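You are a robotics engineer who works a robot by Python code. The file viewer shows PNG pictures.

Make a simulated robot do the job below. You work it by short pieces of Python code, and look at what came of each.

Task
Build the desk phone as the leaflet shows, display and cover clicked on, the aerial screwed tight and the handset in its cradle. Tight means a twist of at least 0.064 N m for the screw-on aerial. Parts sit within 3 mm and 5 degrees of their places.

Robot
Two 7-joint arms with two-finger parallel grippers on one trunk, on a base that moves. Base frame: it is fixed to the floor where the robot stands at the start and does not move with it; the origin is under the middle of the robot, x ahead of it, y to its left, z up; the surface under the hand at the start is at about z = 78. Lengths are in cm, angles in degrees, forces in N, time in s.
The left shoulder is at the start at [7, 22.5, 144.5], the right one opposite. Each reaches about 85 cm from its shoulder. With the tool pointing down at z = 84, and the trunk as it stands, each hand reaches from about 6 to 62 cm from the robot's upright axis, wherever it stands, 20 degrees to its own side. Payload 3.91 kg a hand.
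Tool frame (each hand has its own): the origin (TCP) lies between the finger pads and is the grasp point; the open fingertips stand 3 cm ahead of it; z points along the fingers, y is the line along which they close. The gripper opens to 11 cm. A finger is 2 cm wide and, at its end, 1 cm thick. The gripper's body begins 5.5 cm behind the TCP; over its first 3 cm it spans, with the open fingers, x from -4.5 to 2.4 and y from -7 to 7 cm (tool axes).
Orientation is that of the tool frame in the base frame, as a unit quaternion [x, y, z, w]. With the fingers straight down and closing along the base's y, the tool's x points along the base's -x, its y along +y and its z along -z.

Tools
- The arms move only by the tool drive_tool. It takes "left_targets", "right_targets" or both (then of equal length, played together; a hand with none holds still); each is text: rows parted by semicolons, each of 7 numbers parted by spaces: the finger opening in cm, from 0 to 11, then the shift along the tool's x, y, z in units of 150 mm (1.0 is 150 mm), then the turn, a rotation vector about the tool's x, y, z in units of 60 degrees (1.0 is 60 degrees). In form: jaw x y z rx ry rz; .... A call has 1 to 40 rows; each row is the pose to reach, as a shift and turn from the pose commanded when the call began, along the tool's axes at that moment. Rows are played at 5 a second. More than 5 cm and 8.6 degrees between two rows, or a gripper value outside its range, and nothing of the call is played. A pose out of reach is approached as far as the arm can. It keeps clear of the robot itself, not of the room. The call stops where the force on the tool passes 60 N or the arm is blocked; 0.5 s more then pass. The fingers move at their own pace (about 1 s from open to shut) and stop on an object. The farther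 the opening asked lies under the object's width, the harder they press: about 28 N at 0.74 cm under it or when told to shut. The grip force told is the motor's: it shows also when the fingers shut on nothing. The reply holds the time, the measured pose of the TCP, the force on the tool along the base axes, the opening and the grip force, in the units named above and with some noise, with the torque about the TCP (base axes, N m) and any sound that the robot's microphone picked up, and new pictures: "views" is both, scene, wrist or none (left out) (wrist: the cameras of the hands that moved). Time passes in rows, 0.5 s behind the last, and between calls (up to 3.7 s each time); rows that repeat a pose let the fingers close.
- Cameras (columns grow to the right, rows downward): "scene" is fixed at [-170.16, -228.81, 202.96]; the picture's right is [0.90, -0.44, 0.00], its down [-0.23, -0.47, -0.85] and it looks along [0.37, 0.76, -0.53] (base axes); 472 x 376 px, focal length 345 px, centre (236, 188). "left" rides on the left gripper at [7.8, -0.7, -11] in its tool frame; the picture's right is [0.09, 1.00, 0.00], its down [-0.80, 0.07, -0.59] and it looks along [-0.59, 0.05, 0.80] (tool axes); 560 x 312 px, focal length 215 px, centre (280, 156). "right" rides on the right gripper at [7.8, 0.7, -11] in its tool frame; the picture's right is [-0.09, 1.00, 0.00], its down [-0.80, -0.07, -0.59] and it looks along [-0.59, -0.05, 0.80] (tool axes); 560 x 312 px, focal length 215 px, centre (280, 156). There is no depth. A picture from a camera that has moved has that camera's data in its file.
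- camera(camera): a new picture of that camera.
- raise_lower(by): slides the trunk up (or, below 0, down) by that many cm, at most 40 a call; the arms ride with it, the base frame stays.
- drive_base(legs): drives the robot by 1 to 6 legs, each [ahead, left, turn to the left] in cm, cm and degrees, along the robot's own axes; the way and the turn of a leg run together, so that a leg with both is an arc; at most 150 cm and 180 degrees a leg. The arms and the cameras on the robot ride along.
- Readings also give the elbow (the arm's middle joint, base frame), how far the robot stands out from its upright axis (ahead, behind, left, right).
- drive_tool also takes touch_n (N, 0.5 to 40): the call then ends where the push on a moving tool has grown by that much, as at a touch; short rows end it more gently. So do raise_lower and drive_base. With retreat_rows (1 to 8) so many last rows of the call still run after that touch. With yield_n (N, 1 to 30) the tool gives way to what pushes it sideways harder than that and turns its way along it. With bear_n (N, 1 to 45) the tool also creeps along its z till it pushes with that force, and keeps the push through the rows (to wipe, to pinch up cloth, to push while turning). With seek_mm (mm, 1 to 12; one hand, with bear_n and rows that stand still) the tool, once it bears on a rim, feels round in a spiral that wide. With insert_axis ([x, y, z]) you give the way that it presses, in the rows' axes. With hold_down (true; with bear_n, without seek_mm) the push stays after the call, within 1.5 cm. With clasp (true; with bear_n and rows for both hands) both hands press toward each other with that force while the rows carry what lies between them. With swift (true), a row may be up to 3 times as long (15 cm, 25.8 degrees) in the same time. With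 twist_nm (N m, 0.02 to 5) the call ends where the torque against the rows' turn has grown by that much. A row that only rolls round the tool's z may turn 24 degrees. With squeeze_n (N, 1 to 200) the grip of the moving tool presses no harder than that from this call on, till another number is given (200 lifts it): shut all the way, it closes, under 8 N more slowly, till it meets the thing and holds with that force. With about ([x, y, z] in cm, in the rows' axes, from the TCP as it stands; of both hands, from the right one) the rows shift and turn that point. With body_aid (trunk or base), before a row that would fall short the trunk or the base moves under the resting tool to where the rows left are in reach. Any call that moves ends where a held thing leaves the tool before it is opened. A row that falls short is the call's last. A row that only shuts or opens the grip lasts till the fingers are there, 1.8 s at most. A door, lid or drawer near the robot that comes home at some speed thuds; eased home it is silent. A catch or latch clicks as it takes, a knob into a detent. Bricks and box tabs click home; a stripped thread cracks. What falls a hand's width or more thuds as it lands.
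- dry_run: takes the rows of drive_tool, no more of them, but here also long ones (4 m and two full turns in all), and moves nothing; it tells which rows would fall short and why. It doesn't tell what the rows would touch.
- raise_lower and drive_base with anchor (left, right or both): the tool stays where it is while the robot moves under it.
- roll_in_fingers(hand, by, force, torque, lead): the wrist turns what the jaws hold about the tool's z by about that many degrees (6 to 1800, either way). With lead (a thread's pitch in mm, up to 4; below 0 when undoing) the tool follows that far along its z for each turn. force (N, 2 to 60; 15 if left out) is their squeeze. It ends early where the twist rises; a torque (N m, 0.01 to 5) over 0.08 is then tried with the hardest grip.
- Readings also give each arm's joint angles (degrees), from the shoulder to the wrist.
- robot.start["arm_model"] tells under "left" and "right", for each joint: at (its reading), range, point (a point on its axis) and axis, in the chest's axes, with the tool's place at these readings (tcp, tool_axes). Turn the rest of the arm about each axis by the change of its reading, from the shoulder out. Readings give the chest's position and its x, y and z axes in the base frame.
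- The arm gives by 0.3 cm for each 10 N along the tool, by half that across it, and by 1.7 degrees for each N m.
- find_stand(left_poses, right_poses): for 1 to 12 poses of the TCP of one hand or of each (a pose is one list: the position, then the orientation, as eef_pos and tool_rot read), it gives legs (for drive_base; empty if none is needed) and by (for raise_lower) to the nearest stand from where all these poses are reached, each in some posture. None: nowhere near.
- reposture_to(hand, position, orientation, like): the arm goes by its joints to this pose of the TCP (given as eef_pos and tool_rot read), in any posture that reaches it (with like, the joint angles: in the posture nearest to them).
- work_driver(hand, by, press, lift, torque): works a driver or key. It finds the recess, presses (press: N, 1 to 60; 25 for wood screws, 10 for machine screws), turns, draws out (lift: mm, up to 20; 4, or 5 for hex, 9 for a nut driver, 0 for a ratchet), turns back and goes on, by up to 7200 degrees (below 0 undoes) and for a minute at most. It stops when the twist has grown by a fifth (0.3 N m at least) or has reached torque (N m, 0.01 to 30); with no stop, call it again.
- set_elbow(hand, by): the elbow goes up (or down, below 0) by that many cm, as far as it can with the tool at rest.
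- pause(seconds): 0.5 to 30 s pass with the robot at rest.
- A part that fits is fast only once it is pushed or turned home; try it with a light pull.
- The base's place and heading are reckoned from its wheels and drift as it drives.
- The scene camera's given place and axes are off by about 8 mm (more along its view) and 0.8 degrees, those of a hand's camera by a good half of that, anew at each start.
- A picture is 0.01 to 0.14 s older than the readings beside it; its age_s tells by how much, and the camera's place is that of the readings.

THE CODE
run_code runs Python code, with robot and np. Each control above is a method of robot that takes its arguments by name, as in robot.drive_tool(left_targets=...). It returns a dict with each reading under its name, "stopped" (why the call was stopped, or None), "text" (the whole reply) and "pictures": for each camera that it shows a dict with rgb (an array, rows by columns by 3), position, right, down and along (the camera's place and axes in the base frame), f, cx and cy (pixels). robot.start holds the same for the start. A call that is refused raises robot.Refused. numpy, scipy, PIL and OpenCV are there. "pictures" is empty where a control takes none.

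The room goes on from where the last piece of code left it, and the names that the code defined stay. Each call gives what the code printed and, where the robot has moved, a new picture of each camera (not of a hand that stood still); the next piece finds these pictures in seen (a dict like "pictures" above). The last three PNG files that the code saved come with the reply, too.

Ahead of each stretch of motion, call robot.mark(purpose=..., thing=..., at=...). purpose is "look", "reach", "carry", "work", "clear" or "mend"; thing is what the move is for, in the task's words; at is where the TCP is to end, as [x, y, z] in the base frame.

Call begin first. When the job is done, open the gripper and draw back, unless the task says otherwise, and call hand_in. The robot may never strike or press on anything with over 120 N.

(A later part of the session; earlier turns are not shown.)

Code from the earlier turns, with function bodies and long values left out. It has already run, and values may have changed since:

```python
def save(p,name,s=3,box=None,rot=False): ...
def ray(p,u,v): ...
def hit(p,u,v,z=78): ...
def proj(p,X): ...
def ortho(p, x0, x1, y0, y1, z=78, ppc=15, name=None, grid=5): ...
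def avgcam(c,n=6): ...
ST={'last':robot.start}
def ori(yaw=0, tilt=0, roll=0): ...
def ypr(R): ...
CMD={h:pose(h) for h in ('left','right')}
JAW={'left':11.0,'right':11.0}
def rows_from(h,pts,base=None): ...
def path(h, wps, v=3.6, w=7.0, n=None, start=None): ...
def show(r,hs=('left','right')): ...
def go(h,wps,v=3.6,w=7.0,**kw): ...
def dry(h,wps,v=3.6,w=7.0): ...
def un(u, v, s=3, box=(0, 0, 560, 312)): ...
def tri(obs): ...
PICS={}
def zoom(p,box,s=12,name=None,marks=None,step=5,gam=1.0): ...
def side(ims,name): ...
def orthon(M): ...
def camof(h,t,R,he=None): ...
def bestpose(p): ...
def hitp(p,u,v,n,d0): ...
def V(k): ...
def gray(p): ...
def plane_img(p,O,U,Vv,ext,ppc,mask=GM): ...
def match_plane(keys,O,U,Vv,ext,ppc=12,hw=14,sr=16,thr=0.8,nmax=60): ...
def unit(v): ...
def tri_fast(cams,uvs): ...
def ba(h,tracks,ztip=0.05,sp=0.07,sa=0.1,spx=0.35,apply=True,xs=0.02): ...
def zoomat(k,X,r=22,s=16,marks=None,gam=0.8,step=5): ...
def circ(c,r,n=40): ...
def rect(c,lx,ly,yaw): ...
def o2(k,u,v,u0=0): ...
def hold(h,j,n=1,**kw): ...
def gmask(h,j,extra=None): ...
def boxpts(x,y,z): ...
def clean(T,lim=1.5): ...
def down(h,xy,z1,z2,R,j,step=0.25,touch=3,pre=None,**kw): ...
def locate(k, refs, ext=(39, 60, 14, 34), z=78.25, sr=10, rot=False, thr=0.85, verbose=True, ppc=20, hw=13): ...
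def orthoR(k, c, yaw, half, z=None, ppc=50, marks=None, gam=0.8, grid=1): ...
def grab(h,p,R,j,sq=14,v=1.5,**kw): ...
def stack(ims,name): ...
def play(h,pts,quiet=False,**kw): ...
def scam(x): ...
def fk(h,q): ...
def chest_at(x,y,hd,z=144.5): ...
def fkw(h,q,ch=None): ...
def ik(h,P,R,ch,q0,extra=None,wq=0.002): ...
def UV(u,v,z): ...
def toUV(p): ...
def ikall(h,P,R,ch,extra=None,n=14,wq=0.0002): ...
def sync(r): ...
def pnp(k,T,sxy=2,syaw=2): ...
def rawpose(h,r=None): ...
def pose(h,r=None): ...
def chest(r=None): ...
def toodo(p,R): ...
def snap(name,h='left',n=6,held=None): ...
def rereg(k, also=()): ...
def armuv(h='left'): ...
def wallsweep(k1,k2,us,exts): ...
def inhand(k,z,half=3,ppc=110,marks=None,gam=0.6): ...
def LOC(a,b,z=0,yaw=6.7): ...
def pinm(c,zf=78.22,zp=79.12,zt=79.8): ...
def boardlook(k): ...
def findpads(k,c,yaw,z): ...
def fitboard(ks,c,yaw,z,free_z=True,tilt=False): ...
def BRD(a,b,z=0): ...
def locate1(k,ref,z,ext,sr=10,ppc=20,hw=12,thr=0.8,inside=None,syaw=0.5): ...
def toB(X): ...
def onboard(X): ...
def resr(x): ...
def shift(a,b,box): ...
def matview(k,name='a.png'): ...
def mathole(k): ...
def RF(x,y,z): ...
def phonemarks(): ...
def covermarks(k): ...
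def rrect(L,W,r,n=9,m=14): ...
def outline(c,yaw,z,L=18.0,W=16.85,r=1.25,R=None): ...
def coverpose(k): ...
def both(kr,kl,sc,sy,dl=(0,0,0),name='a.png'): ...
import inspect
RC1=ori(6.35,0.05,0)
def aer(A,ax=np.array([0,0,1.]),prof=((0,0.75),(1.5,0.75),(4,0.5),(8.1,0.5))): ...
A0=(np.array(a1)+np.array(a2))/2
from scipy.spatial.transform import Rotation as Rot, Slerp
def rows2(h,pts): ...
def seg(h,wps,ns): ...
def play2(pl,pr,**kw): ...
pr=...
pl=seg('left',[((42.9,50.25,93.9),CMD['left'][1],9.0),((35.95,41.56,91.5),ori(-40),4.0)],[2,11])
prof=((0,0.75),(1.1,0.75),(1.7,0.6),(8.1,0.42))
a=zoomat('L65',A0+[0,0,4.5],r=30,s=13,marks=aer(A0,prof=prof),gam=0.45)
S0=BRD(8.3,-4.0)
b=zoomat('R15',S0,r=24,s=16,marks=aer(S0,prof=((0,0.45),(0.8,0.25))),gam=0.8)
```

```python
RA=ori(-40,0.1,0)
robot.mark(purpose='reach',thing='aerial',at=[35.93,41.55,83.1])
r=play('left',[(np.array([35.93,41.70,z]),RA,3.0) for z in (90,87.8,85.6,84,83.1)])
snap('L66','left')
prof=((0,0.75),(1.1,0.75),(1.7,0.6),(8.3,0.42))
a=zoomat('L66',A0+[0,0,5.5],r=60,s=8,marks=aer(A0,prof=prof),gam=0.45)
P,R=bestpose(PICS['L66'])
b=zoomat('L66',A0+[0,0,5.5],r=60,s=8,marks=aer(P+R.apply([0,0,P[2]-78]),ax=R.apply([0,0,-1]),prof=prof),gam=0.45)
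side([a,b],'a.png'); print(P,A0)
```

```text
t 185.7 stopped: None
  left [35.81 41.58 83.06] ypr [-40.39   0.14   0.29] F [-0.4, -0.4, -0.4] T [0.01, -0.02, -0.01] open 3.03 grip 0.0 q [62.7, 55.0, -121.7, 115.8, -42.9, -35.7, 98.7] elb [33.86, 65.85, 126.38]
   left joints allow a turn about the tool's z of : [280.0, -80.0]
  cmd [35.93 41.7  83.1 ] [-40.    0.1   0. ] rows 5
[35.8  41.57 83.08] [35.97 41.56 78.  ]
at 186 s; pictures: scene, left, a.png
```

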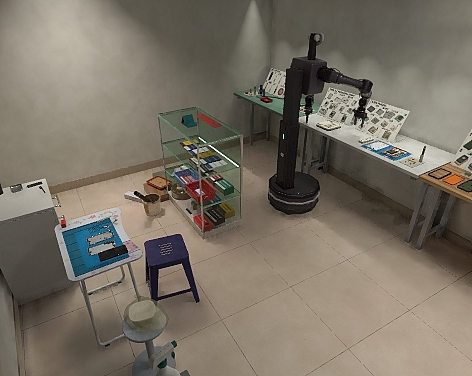

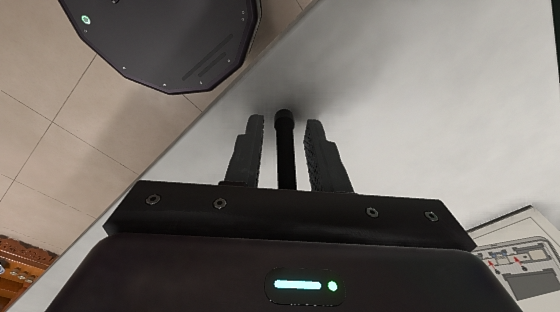

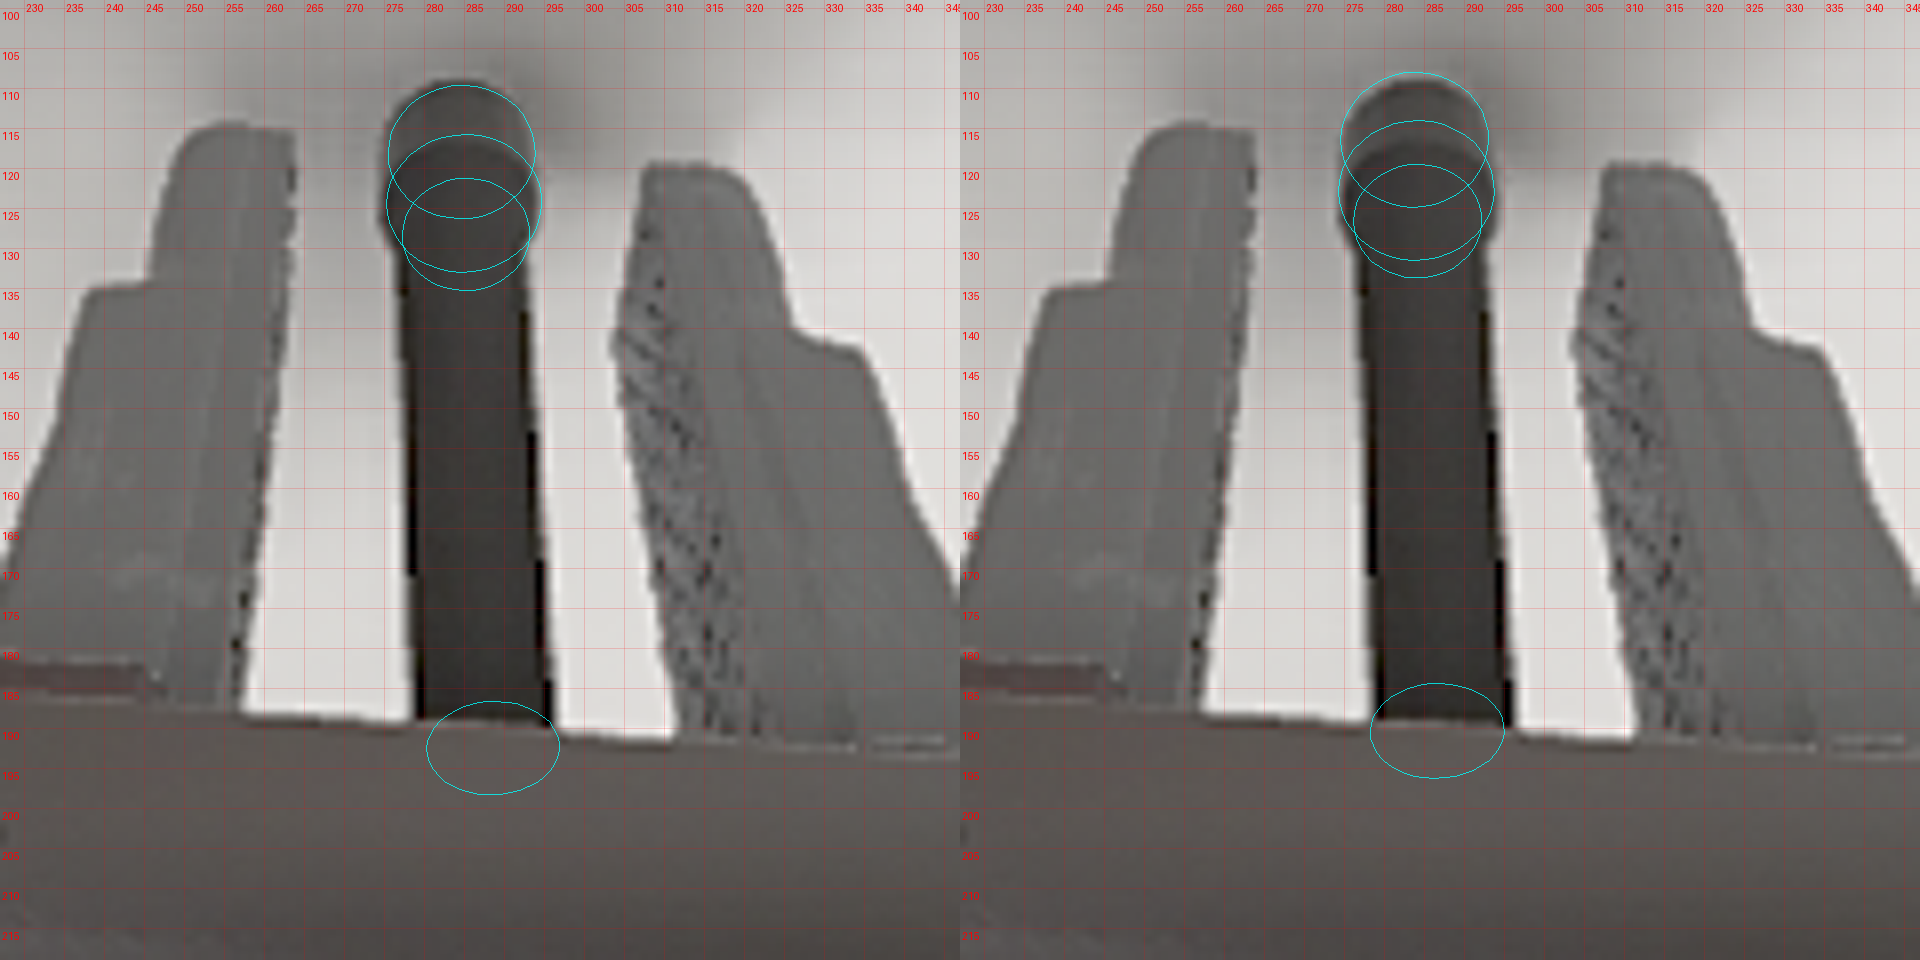

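```python
r=play('left',[(np.array([36.0,41.66,83.1]),RA,2.0),(np.array([36.0,41.66,83.1]),RA,0)],squeeze_n=14)
snap('L67','left')
P,R=bestpose(PICS['L67']); AZ=P[2]-78
b=zoomat('L67',A0+[0,0,5.5],r=60,s=8,marks=aer(P+R.apply([0,0,AZ]),ax=R.apply([0,0,-1]),prof=prof),gam=0.45)
side([b],'a.png'); print(P,AZ)
S1=hit(V('R15'),517.6,104.0,80.35); print('stud by right cam',S1)
wl=[(np.array([36.3,41.3,87.5]),ori(-37),0),(np.array([41,35.5,89.6]),ori(-27),0),(np.array([56.9,17.3,88.8]),ori(5),0)]
print(dry('left',wl)['text'])
```

```text
t 187.1 stopped: None
  left [35.92 41.57 83.15] ypr [-40.02  -0.11  -0.04] F [-0.9, 0.4, 1.2] T [0.0, 0.0, 0.03] open 1.37 grip 9.8 q [62.8, 54.9, -121.4, 115.6, -43.5, -35.3, 99.1] elb [34.24, 66.04, 126.19]
   left joints allow a turn about the tool's z of : [280.0, -80.0]
  cmd [36.   41.66 83.1 ] [-40.    0.1   0. ] rows 2
[35.86 41.53 83.09] 5.090734604696436
stud by right cam [56.98 17.04 80.35]
13 rows: every row is in reach
every row is in reach
at 187 s; pictures: scene, left, a.png
```

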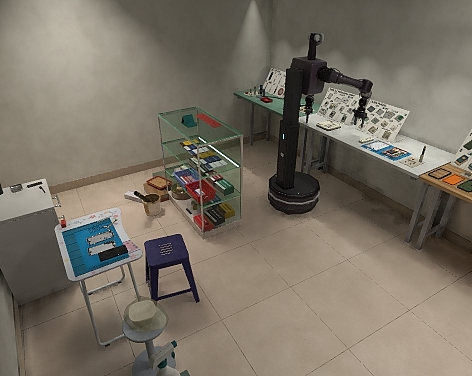

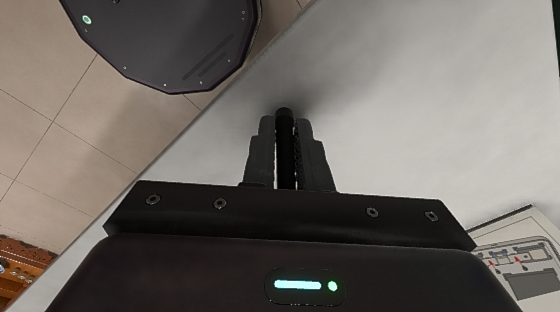

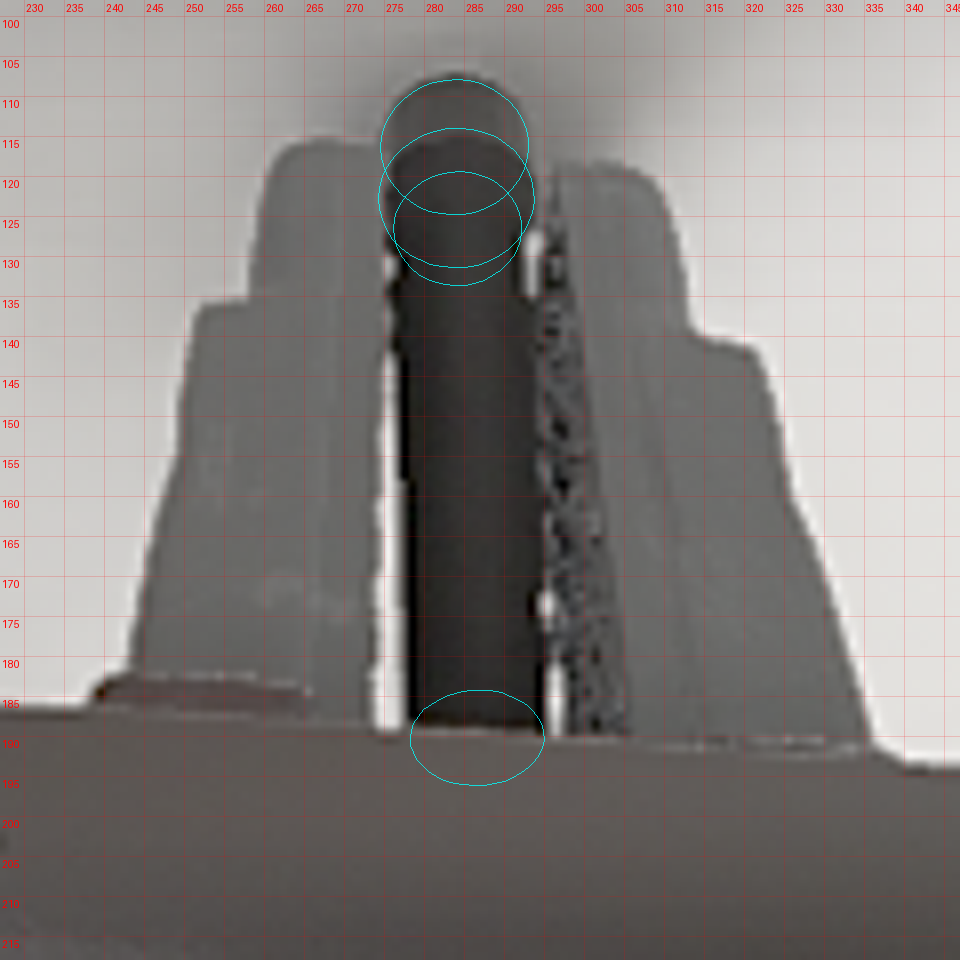

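```python
robot.mark(purpose='carry',thing='aerial',at=[56.95,17.25,88.6])
wl=[(np.array([36.05,41.6,85.2]),ori(-40),0),(np.array([37.3,39.9,88.2]),ori(-35),0),(np.array([41,35.5,89.6]),ori(-27),0),(np.array([56.95,17.25,88.6]),ori(5),0)]
r=go('left',wl,v=3.0)
snap('L68','left'); snap('R16','right')
P,R=bestpose(PICS['L68'])
def aerm(P,R): return aer(P+R.apply([0,0,AZ]),ax=R.apply([0,0,-1]),prof=prof)
S0=np.array([56.95,17.15,80.38]); sp=((0,0.45),(0.7,0.28))
a=zoomat('L68',S0+[0,0,2],r=30,s=13,marks=aerm(P,R)+aer(S0,prof=sp),gam=0.7)
b=zoomat('R16',S0+[0,0,2],r=40,s=10,marks=aerm(P,R)+aer(S0,prof=sp),gam=0.7)
side([a,b],'a.png'); print(P)
```

```text
t 190.6 stopped: None
  left [56.9  17.08 88.62] ypr [ 4.84 -0.11  0.  ] F [-0.8, 0.4, -0.1] T [0.02, 0.01, 0.0] open 1.36 grip 12.4 q [67.7, 3.0, -98.5, 65.8, -71.7, -16.4, 155.7] elb [45.74, 42.19, 124.04]
   left joints allow a turn about the tool's z of : [360.0, -30.0]
  cmd [56.95 17.25 88.6 ] [ 5. -0.  0.] rows 15
[56.82 17.06 88.64]
at 191 s; pictures: scene, left, a.png
```

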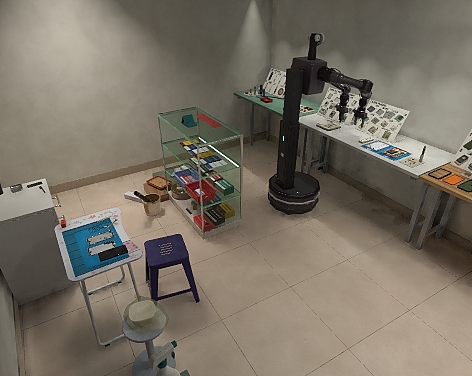

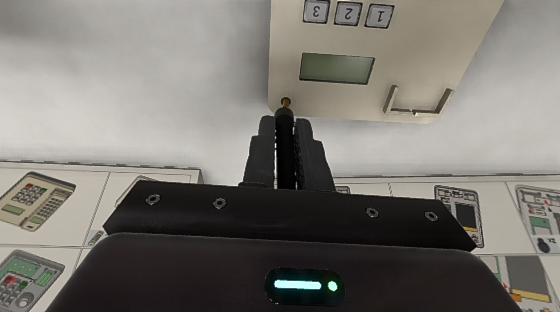

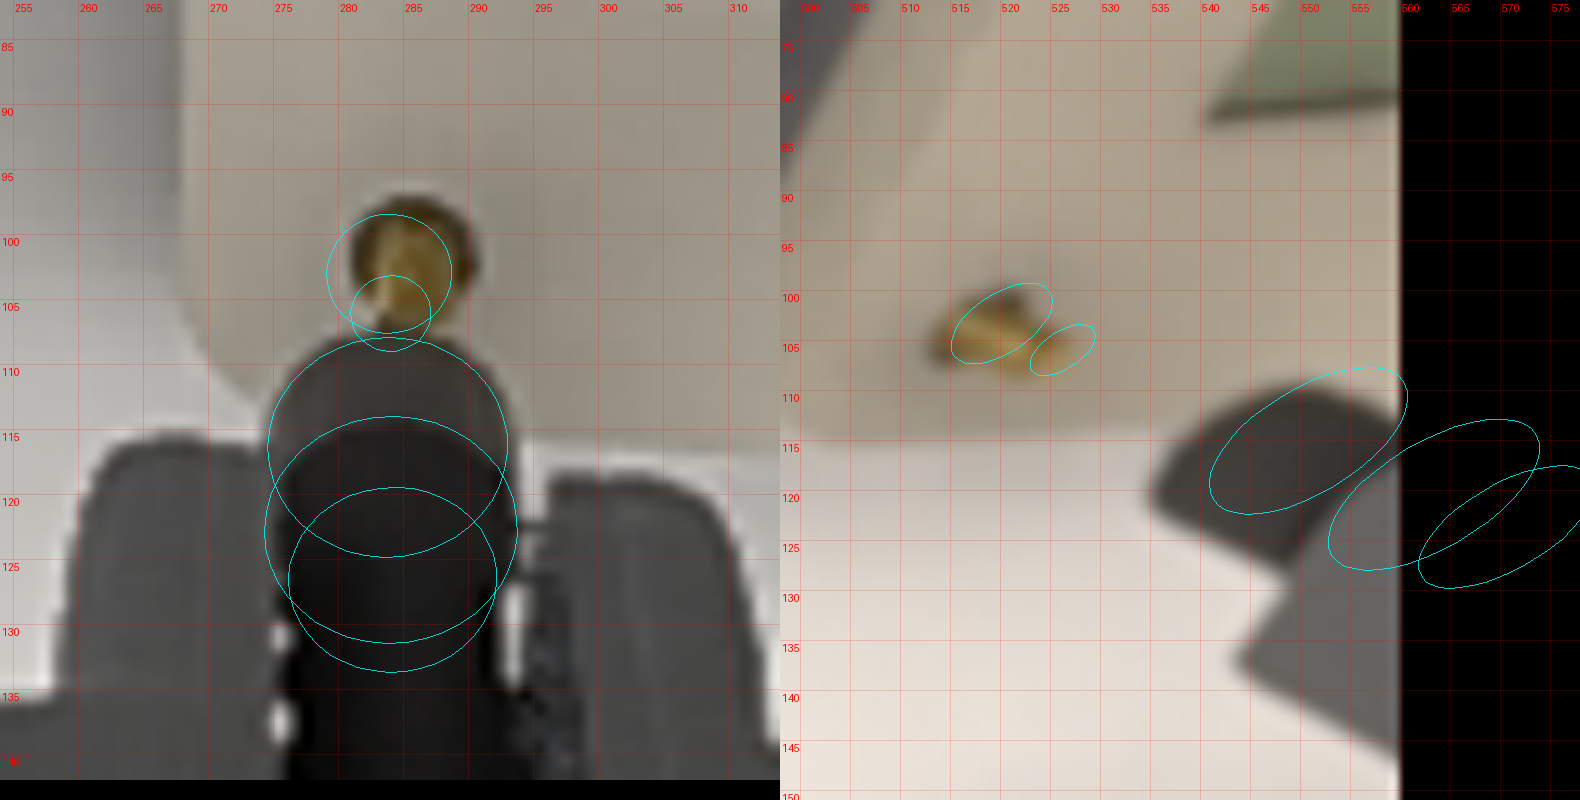

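```python
S0=np.array(hit(V('L68'),285.9,101.7,80.38)); print(S0, P, CMD['left'][0])
off=CMD['left'][0][:2]-P[:2]
tgt=S0[:2]+off+np.array([0.04,0]); print(tgt)
RS=ori(5,0.1,0)
r=play('left',[(np.array([*tgt,87.6]),RS,0),(np.array([*tgt,86.75]),RS,0)])
snap('L69','left'); snap('R17','right')
P,R=bestpose(PICS['L69'])
a=zoomat('L69',S0+[0,0,1],r=30,s=13,marks=aerm(P,R)+aer(S0,prof=sp),gam=0.7)
b=zoomat('R17',S0+[0,0,1],r=26,s=15,marks=aerm(P,R)+aer(S0,prof=sp),gam=0.7)
side([a,b],'a.png'); print(P, P+R.apply([0,0,AZ]))
```

```text
[56.78 17.3  80.38] [56.82 17.06 88.64] [56.95 17.25 88.6 ]
[56.95 17.49]
t 192.0 stopped: None
  left [57.1  17.33 86.77] ypr [ 4.84 -0.11  0.  ] F [0.2, -0.9, -0.8] T [-0.04, 0.01, 0.03] open 1.36 grip 12.3 q [66.1, 2.7, -99.5, 63.3, -69.4, -16.7, 153.5] elb [45.33, 41.87, 123.16]
   left joints allow a turn about the tool's z of : [360.0, -80.0]
  cmd [56.95 17.49 86.75] [ 5.   0.1 -0. ] rows 2
[56.99 17.38 86.81] [56.98 17.38 81.72]
at 192 s; pictures: scene, left, a.png
```

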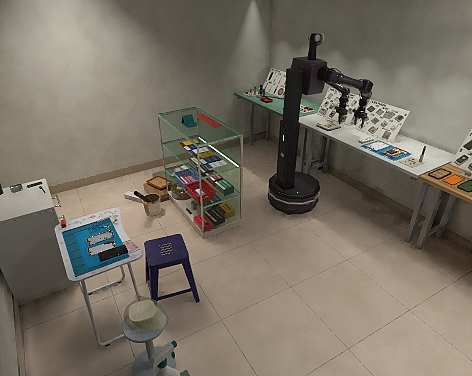

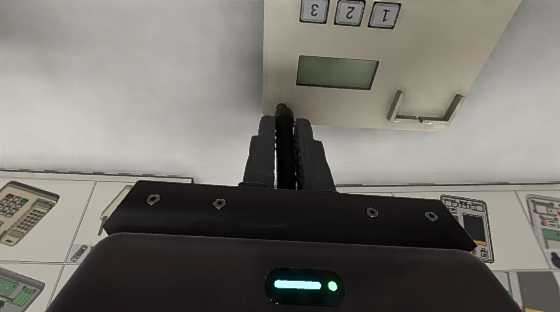

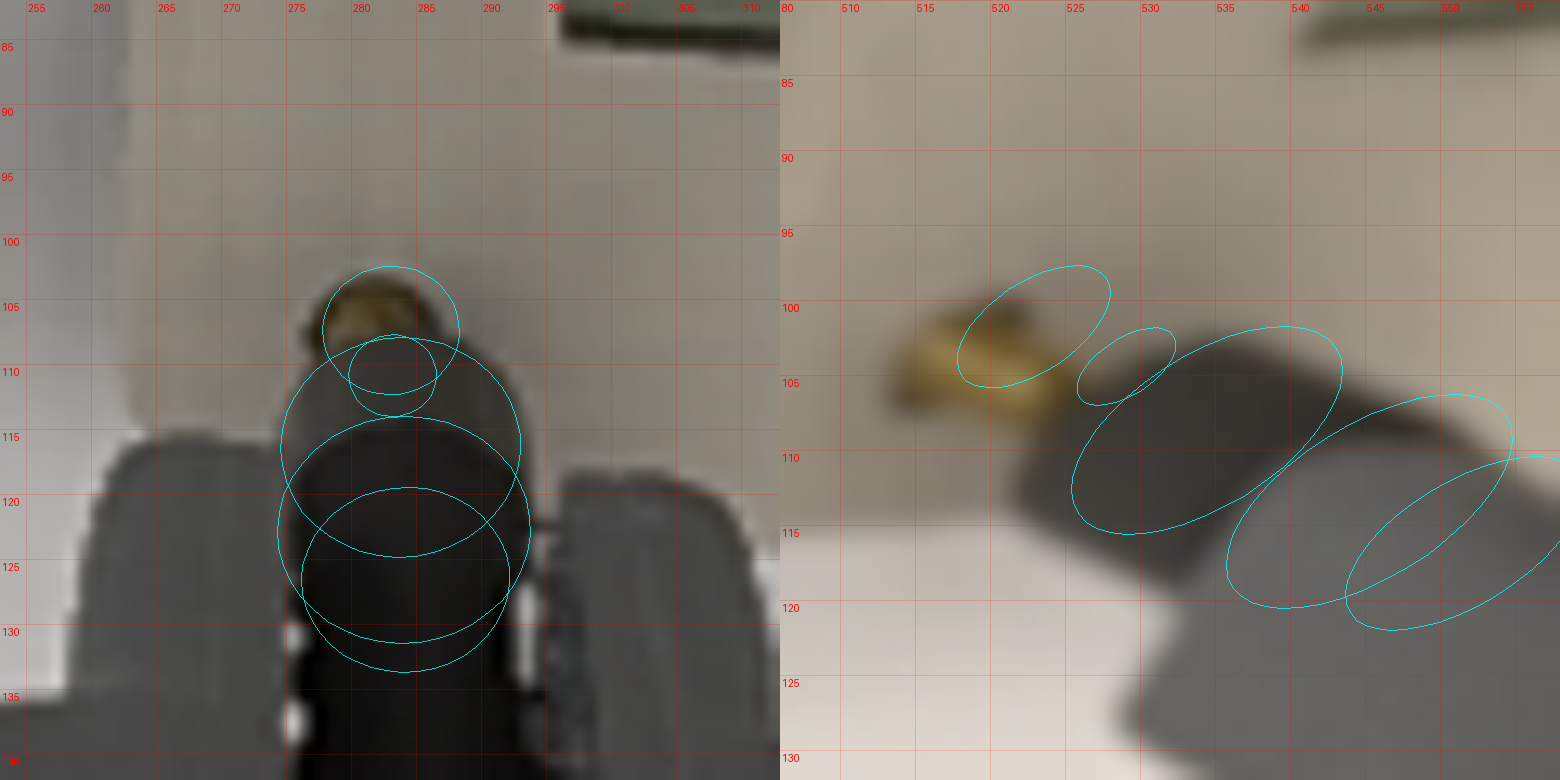

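```python
print(hit(V('L69'),281.7,108.2,80.38))
tgt=np.array([56.87,17.35])
r=down('left',tgt,86.55,85.3,RS,0,step=0.12,touch=3)
snap('L70','left'); snap('R18','right')
P,R=bestpose(PICS['L70'])
S0=np.array([56.87,17.22,80.38])
a=zoomat('L70',S0+[0,0,1],r=30,s=13,marks=aerm(P,R)+aer(S0,prof=sp),gam=0.7)
b=zoomat('R18',S0+[0,0,1],r=26,s=15,marks=aerm(P,R)+aer(S0,prof=sp),gam=0.7)
side([a,b],'a.png'); print(P, P+R.apply([0,0,AZ]))
```

```text
[56.86 17.2  80.38]
t 194.2 stopped: stopped in row 8 (left hand): the force on the tool changed by as much as was asked; the commanded pose now lies on the row's line, as far along as the tool got
  left [56.84 17.14 85.9 ] ypr [ 4.84 -0.11  0.  ] F [-1.4, 0.8, -0.6] T [0.0, 0.01, -0.04] open 1.36 grip 12.5 q [65.2, 2.0, -99.9, 61.7, -68.5, -16.9, 152.7] elb [45.37, 41.48, 122.8]
   left joints allow a turn about the tool's z of : [360.0, -120.0]
   stopped in row 8 (left hand) : the force on the tool changed by as much as was asked; the commanded pose now lies on the row's line, as far along as the tool got
  cmd [56.87 17.35 85.9 ] [ 5.   0.1 -0. ] rows 11
[56.79 17.19 85.94] [56.78 17.19 80.85]
at 194 s; pictures: scene, left, a.png
```

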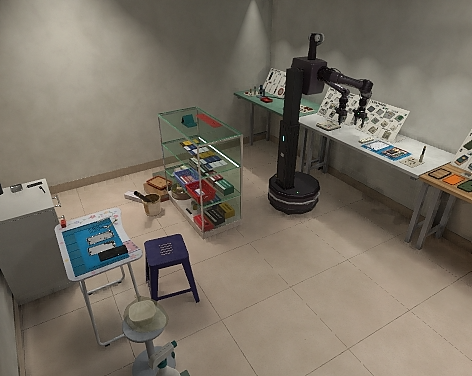

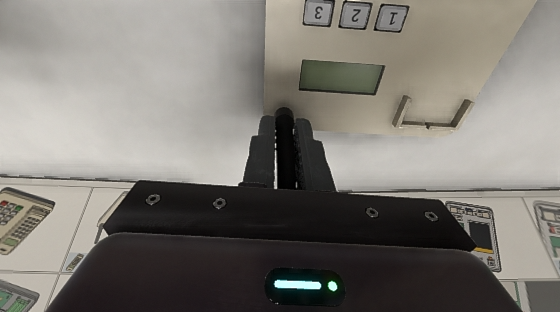

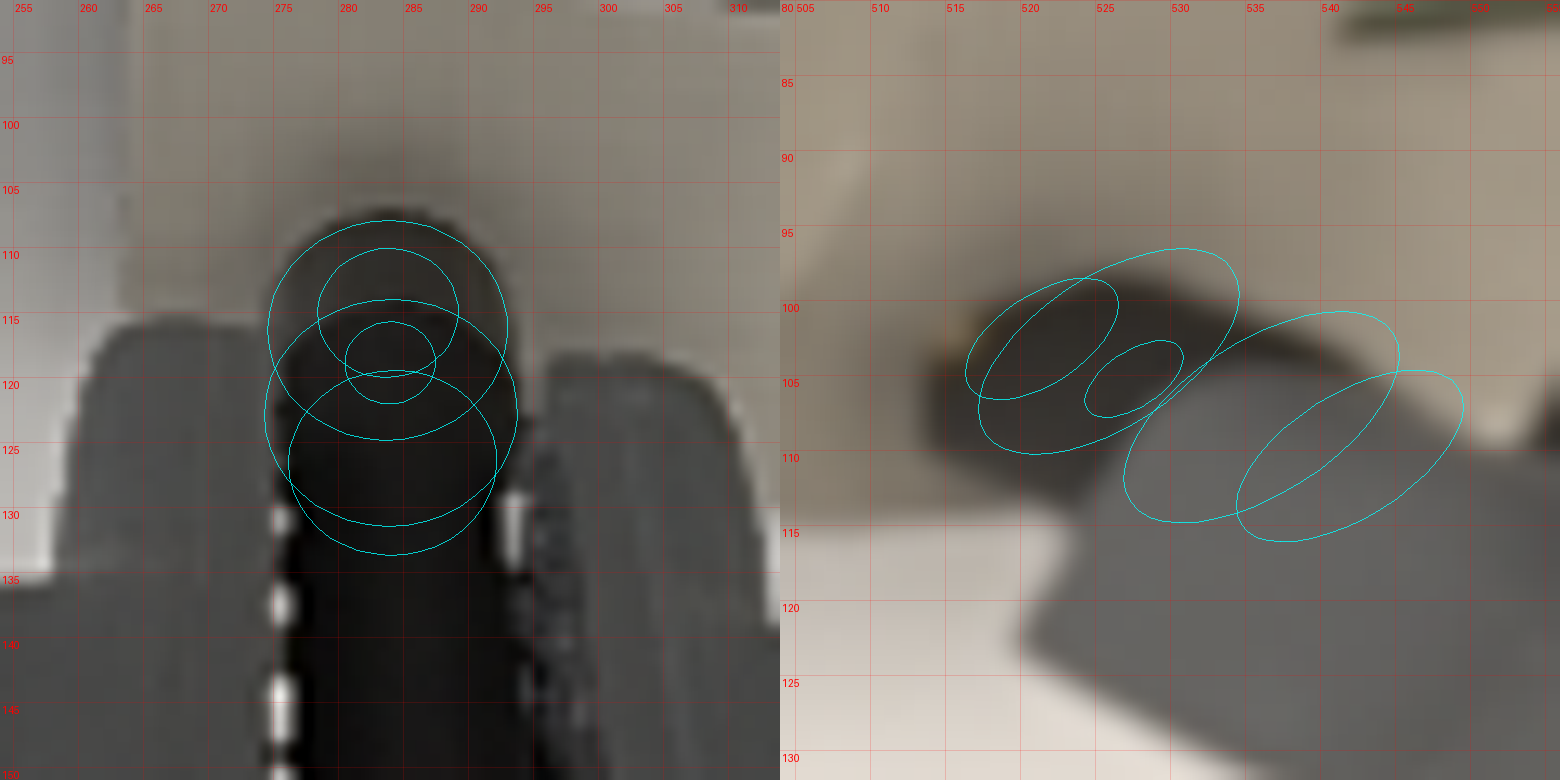

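```python
robot.mark(purpose='work',thing='aerial',at=[56.85,17.2,85.6])
def turnrows(j,angs): return '; '.join('%g 0 0 0 0 0 %.5f'%(j,a/60) for a in angs)
r=robot.drive_tool(left_targets=turnrows(0,[0,6]+[6+12*i for i in range(1,26)]),bear_n=3,twist_nm=0.07)
ST['last']=r; show(r); print(r['text'][-500:])
snap('L71','left'); snap('R19','right')
P,R=bestpose(PICS['L71'])
a=zoomat('L71',S0+[0,0,1],r=30,s=13,marks=aerm(P,R)+aer(S0,prof=sp),gam=0.7)
b=zoomat('R19',S0+[0,0,1],r=26,s=15,marks=aerm(P,R)+aer(S0,prof=sp),gam=0.7)
side([a,b],'a.png'); print(P, P+R.apply([0,0,AZ]))
```

```text
t 200.1 stopped: None
  left [57.01 17.25 85.85] ypr [58.77  0.3  -0.17] F [-1.6, -0.4, 2.3] T [-0.01, 0.02, 0.02] open 1.36 grip 12.5 q [90.6, -14.8, -147.5, 71.5, -33.9, 15.6, -117.5] elb [46.84, 33.8, 134.33]
  right [55.95 -8.11 91.38] ypr [ 6.79 -0.22  0.13] F [0.4, 0.9, 0.6] T [0.01, 0.0, -0.02] open 6.64 grip 0.0 q [74.6, 54.7, -103.4, 95.5, -64.8, -11.2, 123.3] elb [36.74, -25.92, 130.31]
   left joints allow a turn about the tool's z of : [50.0, -360.0]
, 0.9, 0.6]
right_ft_torque: [0.01, 0.0, -0.02]
right_opening: 6.64
right_grip_force: 0.0
right_joint angles: [74.6, 54.7, -103.4, 95.5, -64.8, -11.2, 123.3]
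right_elbow: [36.74, -25.92, 130.31]
left joints allow a turn about the tool's z of: [50.0, -360.0]
trunk travel left (down, up): [-85.3, 8.7]
robot x, y, heading: [11.44, 19.72, 0.4]
stands out: [51.6, 26.5, 29.0, 53.4]
chest position: [11.69, 19.49, 135.75]
chest axes: [[1.0, 0.007, -0.0039], [-0.007, 1.0, 0.0018], [0.0039, -0.0018, 1.0]]
[56.89 17.23 85.84] [56.92 17.24 80.75]
at 200 s; pictures: scene, left, a.png
```

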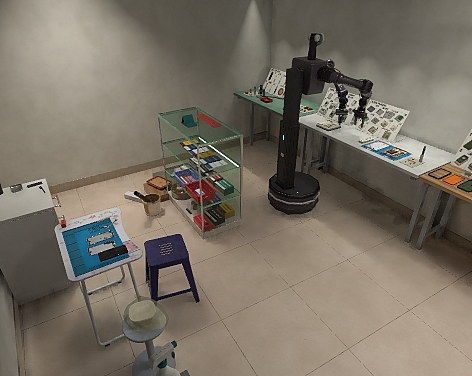

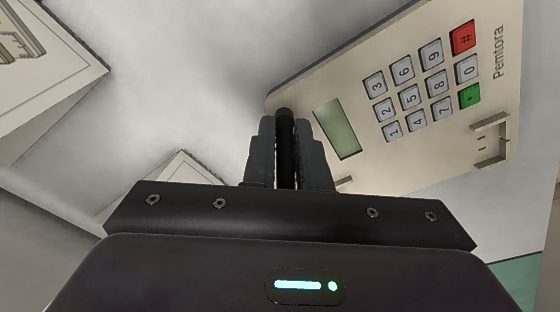

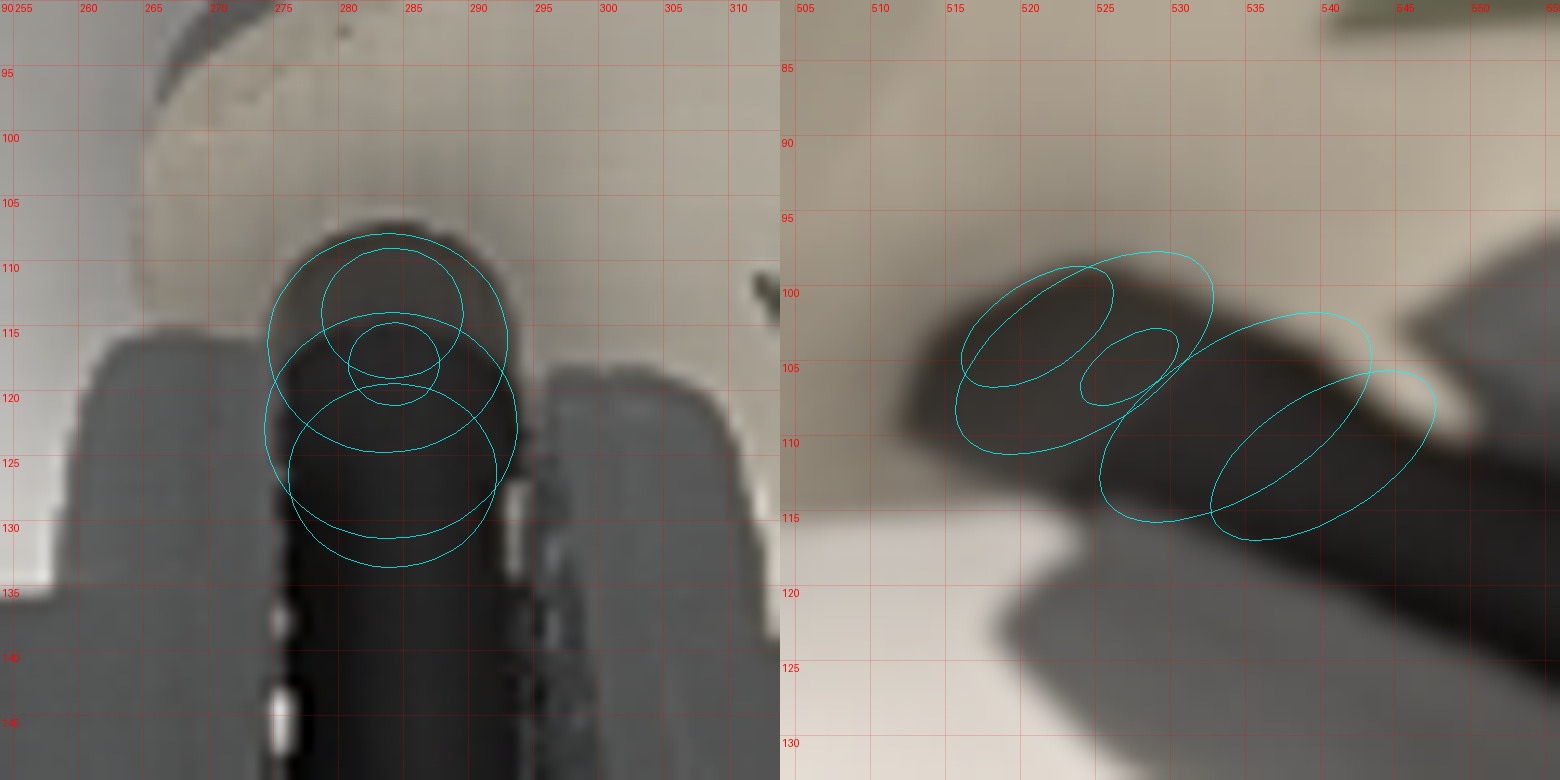

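```python
def stroke(A=288,step=16,tw=0.07):
    n=int(np.ceil(A/23.9))
    rows=turnrows(2.4,[0]+[-A*i/n for i in range(1,n+1)])+'; '+turnrows(0,[-A])
    r=robot.drive_tool(left_targets=rows); show(r,('left',))
    if r['stopped']: return r
    n=int(np.ceil(A/step))
    r=robot.drive_tool(left_targets=turnrows(0,[A*i/n for i in range(1,n+1)]),bear_n=3,twist_nm=tw)
    ST['last']=r; show(r,('left',)); return r
def look_aer(kl,kr):
    snap(kl,'left'); snap(kr,'right')
    P,R=bestpose(PICS[kl])
    a=zoomat(kl,S0+[0,0,1],r=30,s=13,marks=aerm(P,R)[:1],gam=0.7)
    b=zoomat(kr,S0+[0,0,1],r=26,s=15,gam=0.7)
    side([a,b],'a.png'); print(P, P+R.apply([0,0,AZ]))
r=stroke()
look_aer('L72','R20')
```

```text
t 205.2 stopped: None
  left [56.88 17.28 85.55] ypr [-12.74   0.43   0.28] F [2.1, -0.1, -0.4] T [0.01, -0.05, -0.01] open 1.37 grip 13.8 q [48.0, 2.3, -69.1, 57.7, -77.1, -44.5, 118.5] elb [40.93, 41.54, 116.37]
   left joints allow a turn about the tool's z of : [340.0, -130.0]
t 209.3 stopped: None
  left [57.03 17.28 85.63] ypr [58.93  0.5  -0.28] F [1.5, 0.3, 2.6] T [-0.05, -0.05, 0.04] open 1.37 grip 13.2 q [82.9, -7.0, -132.4, 67.9, -48.6, 7.0, -131.3] elb [47.22, 37.47, 131.0]
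   left joints allow a turn about the tool's z of : [50.0, -360.0]
[57.   17.24 85.63] [57.03 17.26 80.54]
at 209 s; pictures: scene, a.png
```

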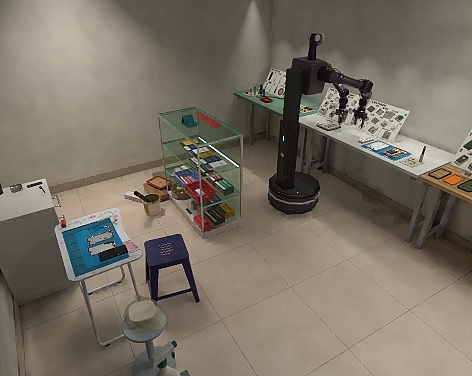

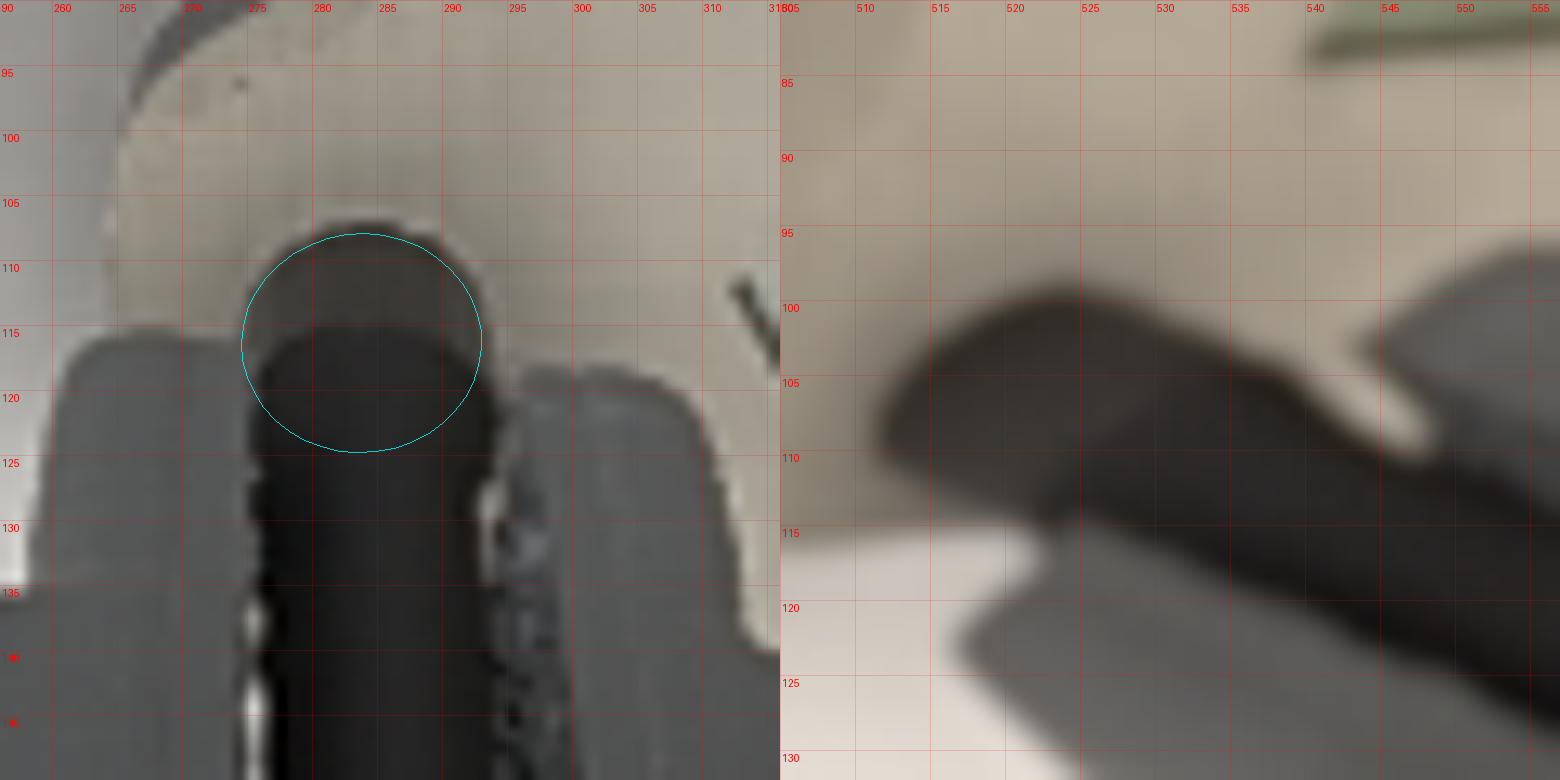

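```python
def meanT(h='left',n=16):
    T=[];F=[]
    for i in range(n):
        c=robot.camera(camera=h)
        if h+'_ft_torque' not in c: print(list(c.keys())); return
        T.append(c[h+'_ft_torque']);F.append(c[h+'_force'])
    T=np.array(T);F=np.array(F)
    print('T',['%.3f'%x for x in T.mean(0)],['%.3f'%x for x in T.std(0)],'F',F.mean(0),'t',c.get('t'))
    return T.mean(0)
meanT()
```

```text
['stopped', 'text', 'taken', 'pictures']
at 209 s; pictures: none, as the robot has not moved
```

```python
r=robot.drive_tool(left_targets=turnrows(0,[6,12,18,24,30,36]),bear_n=3,twist_nm=0.06)
ST['last']=r; show(r,('left',))
```

```text
t 210.9 stopped: None
  left [57.06 17.2  85.65] ypr [22.96  0.13  0.09] F [2.0, 2.2, 3.4] T [-0.05, -0.06, 0.03] open 1.37 grip 13.7 q [87.5, -11.5, -141.5, 69.8, -40.3, 12.7, -159.3] elb [47.05, 35.54, 132.9]
   left joints allow a turn about the tool's z of : [10.0, -360.0]
at 211 s; pictures: scene, left
```

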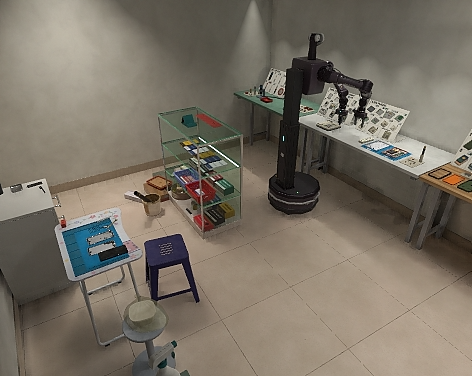

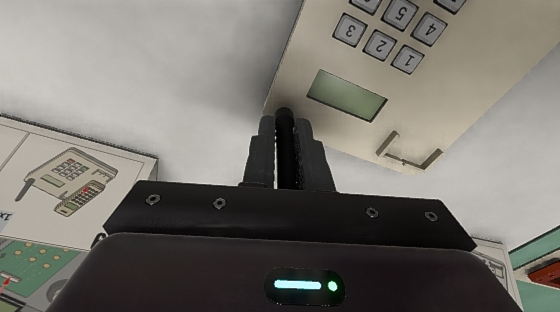

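```python
r=stroke(A=330,step=13)
look_aer('L73','R21')
```

```text
t 215.6 stopped: None
  left [57.05 17.28 85.43] ypr [-6.75  0.11  0.01] F [0.0, -1.9, -0.4] T [0.05, -0.03, 0.02] open 1.38 grip 11.6 q [44.1, 1.4, -62.0, 56.5, -77.1, -50.6, 119.4] elb [39.31, 41.43, 114.89]
   left joints allow a turn about the tool's z of : [340.0, -130.0]
t 221.3 stopped: None
  left [57.04 17.13 85.39] ypr [22.85  0.27  0.18] F [0.5, -1.1, 2.1] T [-0.08, -0.09, 0.06] open 1.38 grip 11.6 q [84.8, -9.7, -137.7, 68.1, -44.0, 10.5, -163.3] elb [47.28, 35.94, 131.69]
   left joints allow a turn about the tool's z of : [10.0, -360.0]
[56.95 17.13 85.37] [56.96 17.15 80.28]
at 221 s; pictures: scene, a.png
```

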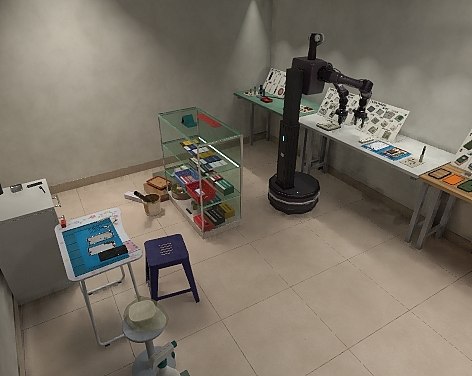

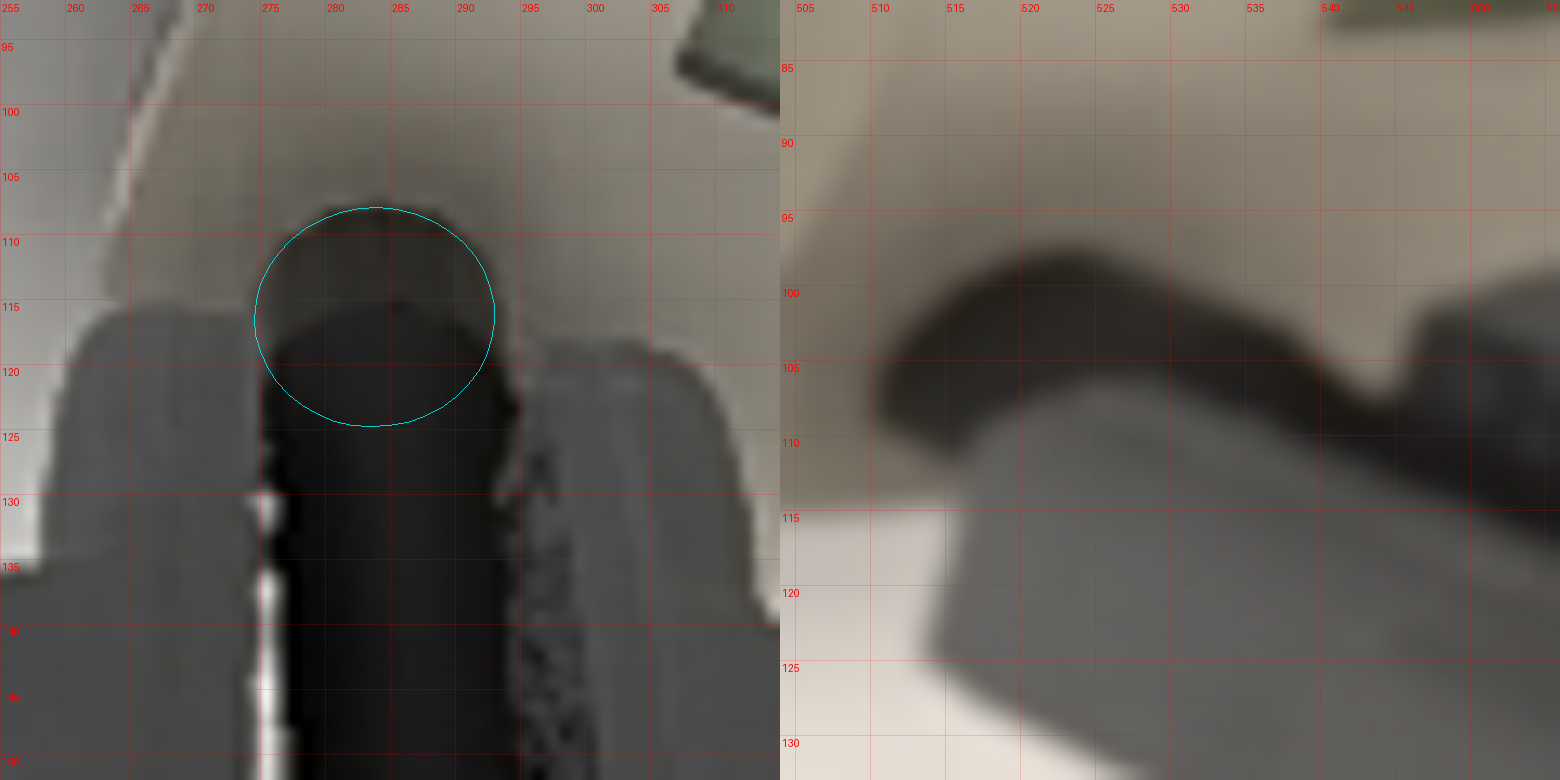

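```python
from scipy import ndimage as ni, optimize as op
def gray(k): return np.asarray(V(k)['rgb'],float).mean(2)
def reg(a,b,box):
    x0,y0,x1,y1=box; Y,X=np.mgrid[y0:y1,x0:x1].astype(float)
    A=ni.map_coordinates(a,[Y,X],order=3); A=(A-A.mean())/A.std()
    def f(d):
        B=ni.map_coordinates(b,[Y+d[1],X+d[0]],order=3); B=(B-B.mean())/B.std(); return (A-B).ravel()
    s=op.least_squares(f,[0.01,0.01],diff_step=None,x_scale=1,method='lm'); return s.x
g0=gray('R19')
for k in ['R18','R19','R20','R21']:
    g=gray(k); d1=reg(g0,g,(507,95,527,106)); d2=reg(g0,g,(533,72,552,88)); d3=reg(g0,g,(478,96,504,120))
    print(k,d1,d2,d3,'rel',d1-(d2+d3)/2)
r=robot.pause(seconds=0.5); show(r,('left',)); print([l for l in r['text'].split('\n') if 'mean' in l])
```

```text
R18 [ 1.34 -0.43] [ 0.93 -0.72] [ 0.53 -1.11] rel [0.61 0.48]
R19 [-0. -0.] [-0.  0.] [ 0. -0.] rel [-0. -0.]
R20 [-0.25  0.48] [-0.42  0.87] [-0.05  0.68] rel [-0.02 -0.3 ]
R21 [-1.21 -1.12] [-0.02  0.03] [-0.56 -0.8 ] rel [-0.92 -0.73]
t 221.8 stopped: None
  left [57.04 17.13 85.39] ypr [22.85  0.27  0.18] F [0.6, -1.3, 2.9] T [-0.13, -0.09, -0.02] open 1.38 grip 11.7 q [84.8, -9.7, -137.6, 68.0, -44.0, 10.5, -163.3] elb [47.28, 35.94, 131.69]
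   left_mean force : [0.82, -0.82, 2.61]
   right_mean force : [-0.27, 0.18, 0.23]
['left_mean force: [0.82, -0.82, 2.61]', 'right_mean force: [-0.27, 0.18, 0.23]']
at 222 s; pictures: scene
```

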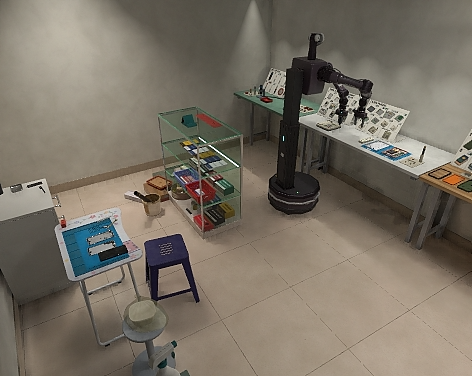

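```python
def stroke(A=330,step=13,tw=0.07,lift=0.2):
    n=int(np.ceil(A/23.9)); z=-lift/15
    rows=['2.4 0 0 0 0 0 0','2.4 0 0 %.5f 0 0 %.5f'%(z,-6/60)]+['2.4 0 0 %.5f 0 0 %.5f'%(z,(-6-(A-6)*i/n)/60) for i in range(1,n+1)]+['0 0 0 %.5f 0 0 %.5f'%(z,-A/60)]
    r=robot.drive_tool(left_targets='; '.join(rows)); show(r,('left',))
    if r['stopped']: return r
    n=int(np.ceil(A/step))
    r=robot.drive_tool(left_targets=turnrows(0,[A*i/n for i in range(1,n+1)]),bear_n=3,twist_nm=tw)
    ST['last']=r; show(r,('left',)); return r
r=stroke(step=12)
look_aer('L74','R22')
def sink(ks):
    for k in ks:
        g=gray(k); d1=reg(g0,g,(507,95,527,106)); d2=reg(g0,g,(533,72,552,88)); d3=reg(g0,g,(478,96,504,120))
        print(k,d1,d2,d3,'rel',d1-(d2+d3)/2)
sink(['R22'])
```

```text
t 227.0 stopped: None
  left [57.01 17.19 85.44] ypr [-7.09  0.22  0.13] F [1.3, -0.7, 3.4] T [0.01, -0.01, 0.0] open 1.35 grip 13.6 q [42.8, 1.1, -59.7, 56.6, -77.3, -52.9, 117.8] elb [39.03, 41.27, 114.38]
   left joints allow a turn about the tool's z of : [340.0, -130.0]
t 233.2 stopped: None
  left [56.9  17.27 85.44] ypr [22.74  0.2  -0.16] F [1.8, -0.5, 2.7] T [0.01, -0.09, -0.01] open 1.35 grip 13.6 q [83.8, -8.2, -135.2, 68.1, -45.9, 8.7, -165.4] elb [47.04, 36.65, 131.11]
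   left joints allow a turn about the tool's z of : [10.0, -360.0]
[56.89 17.27 85.48] [56.91 17.27 80.39]
R22 [-0.71 -1.41] [0.87 0.06] [ 0.32 -0.76] rel [-1.31 -1.06]
at 233 s; pictures: scene, a.png
```

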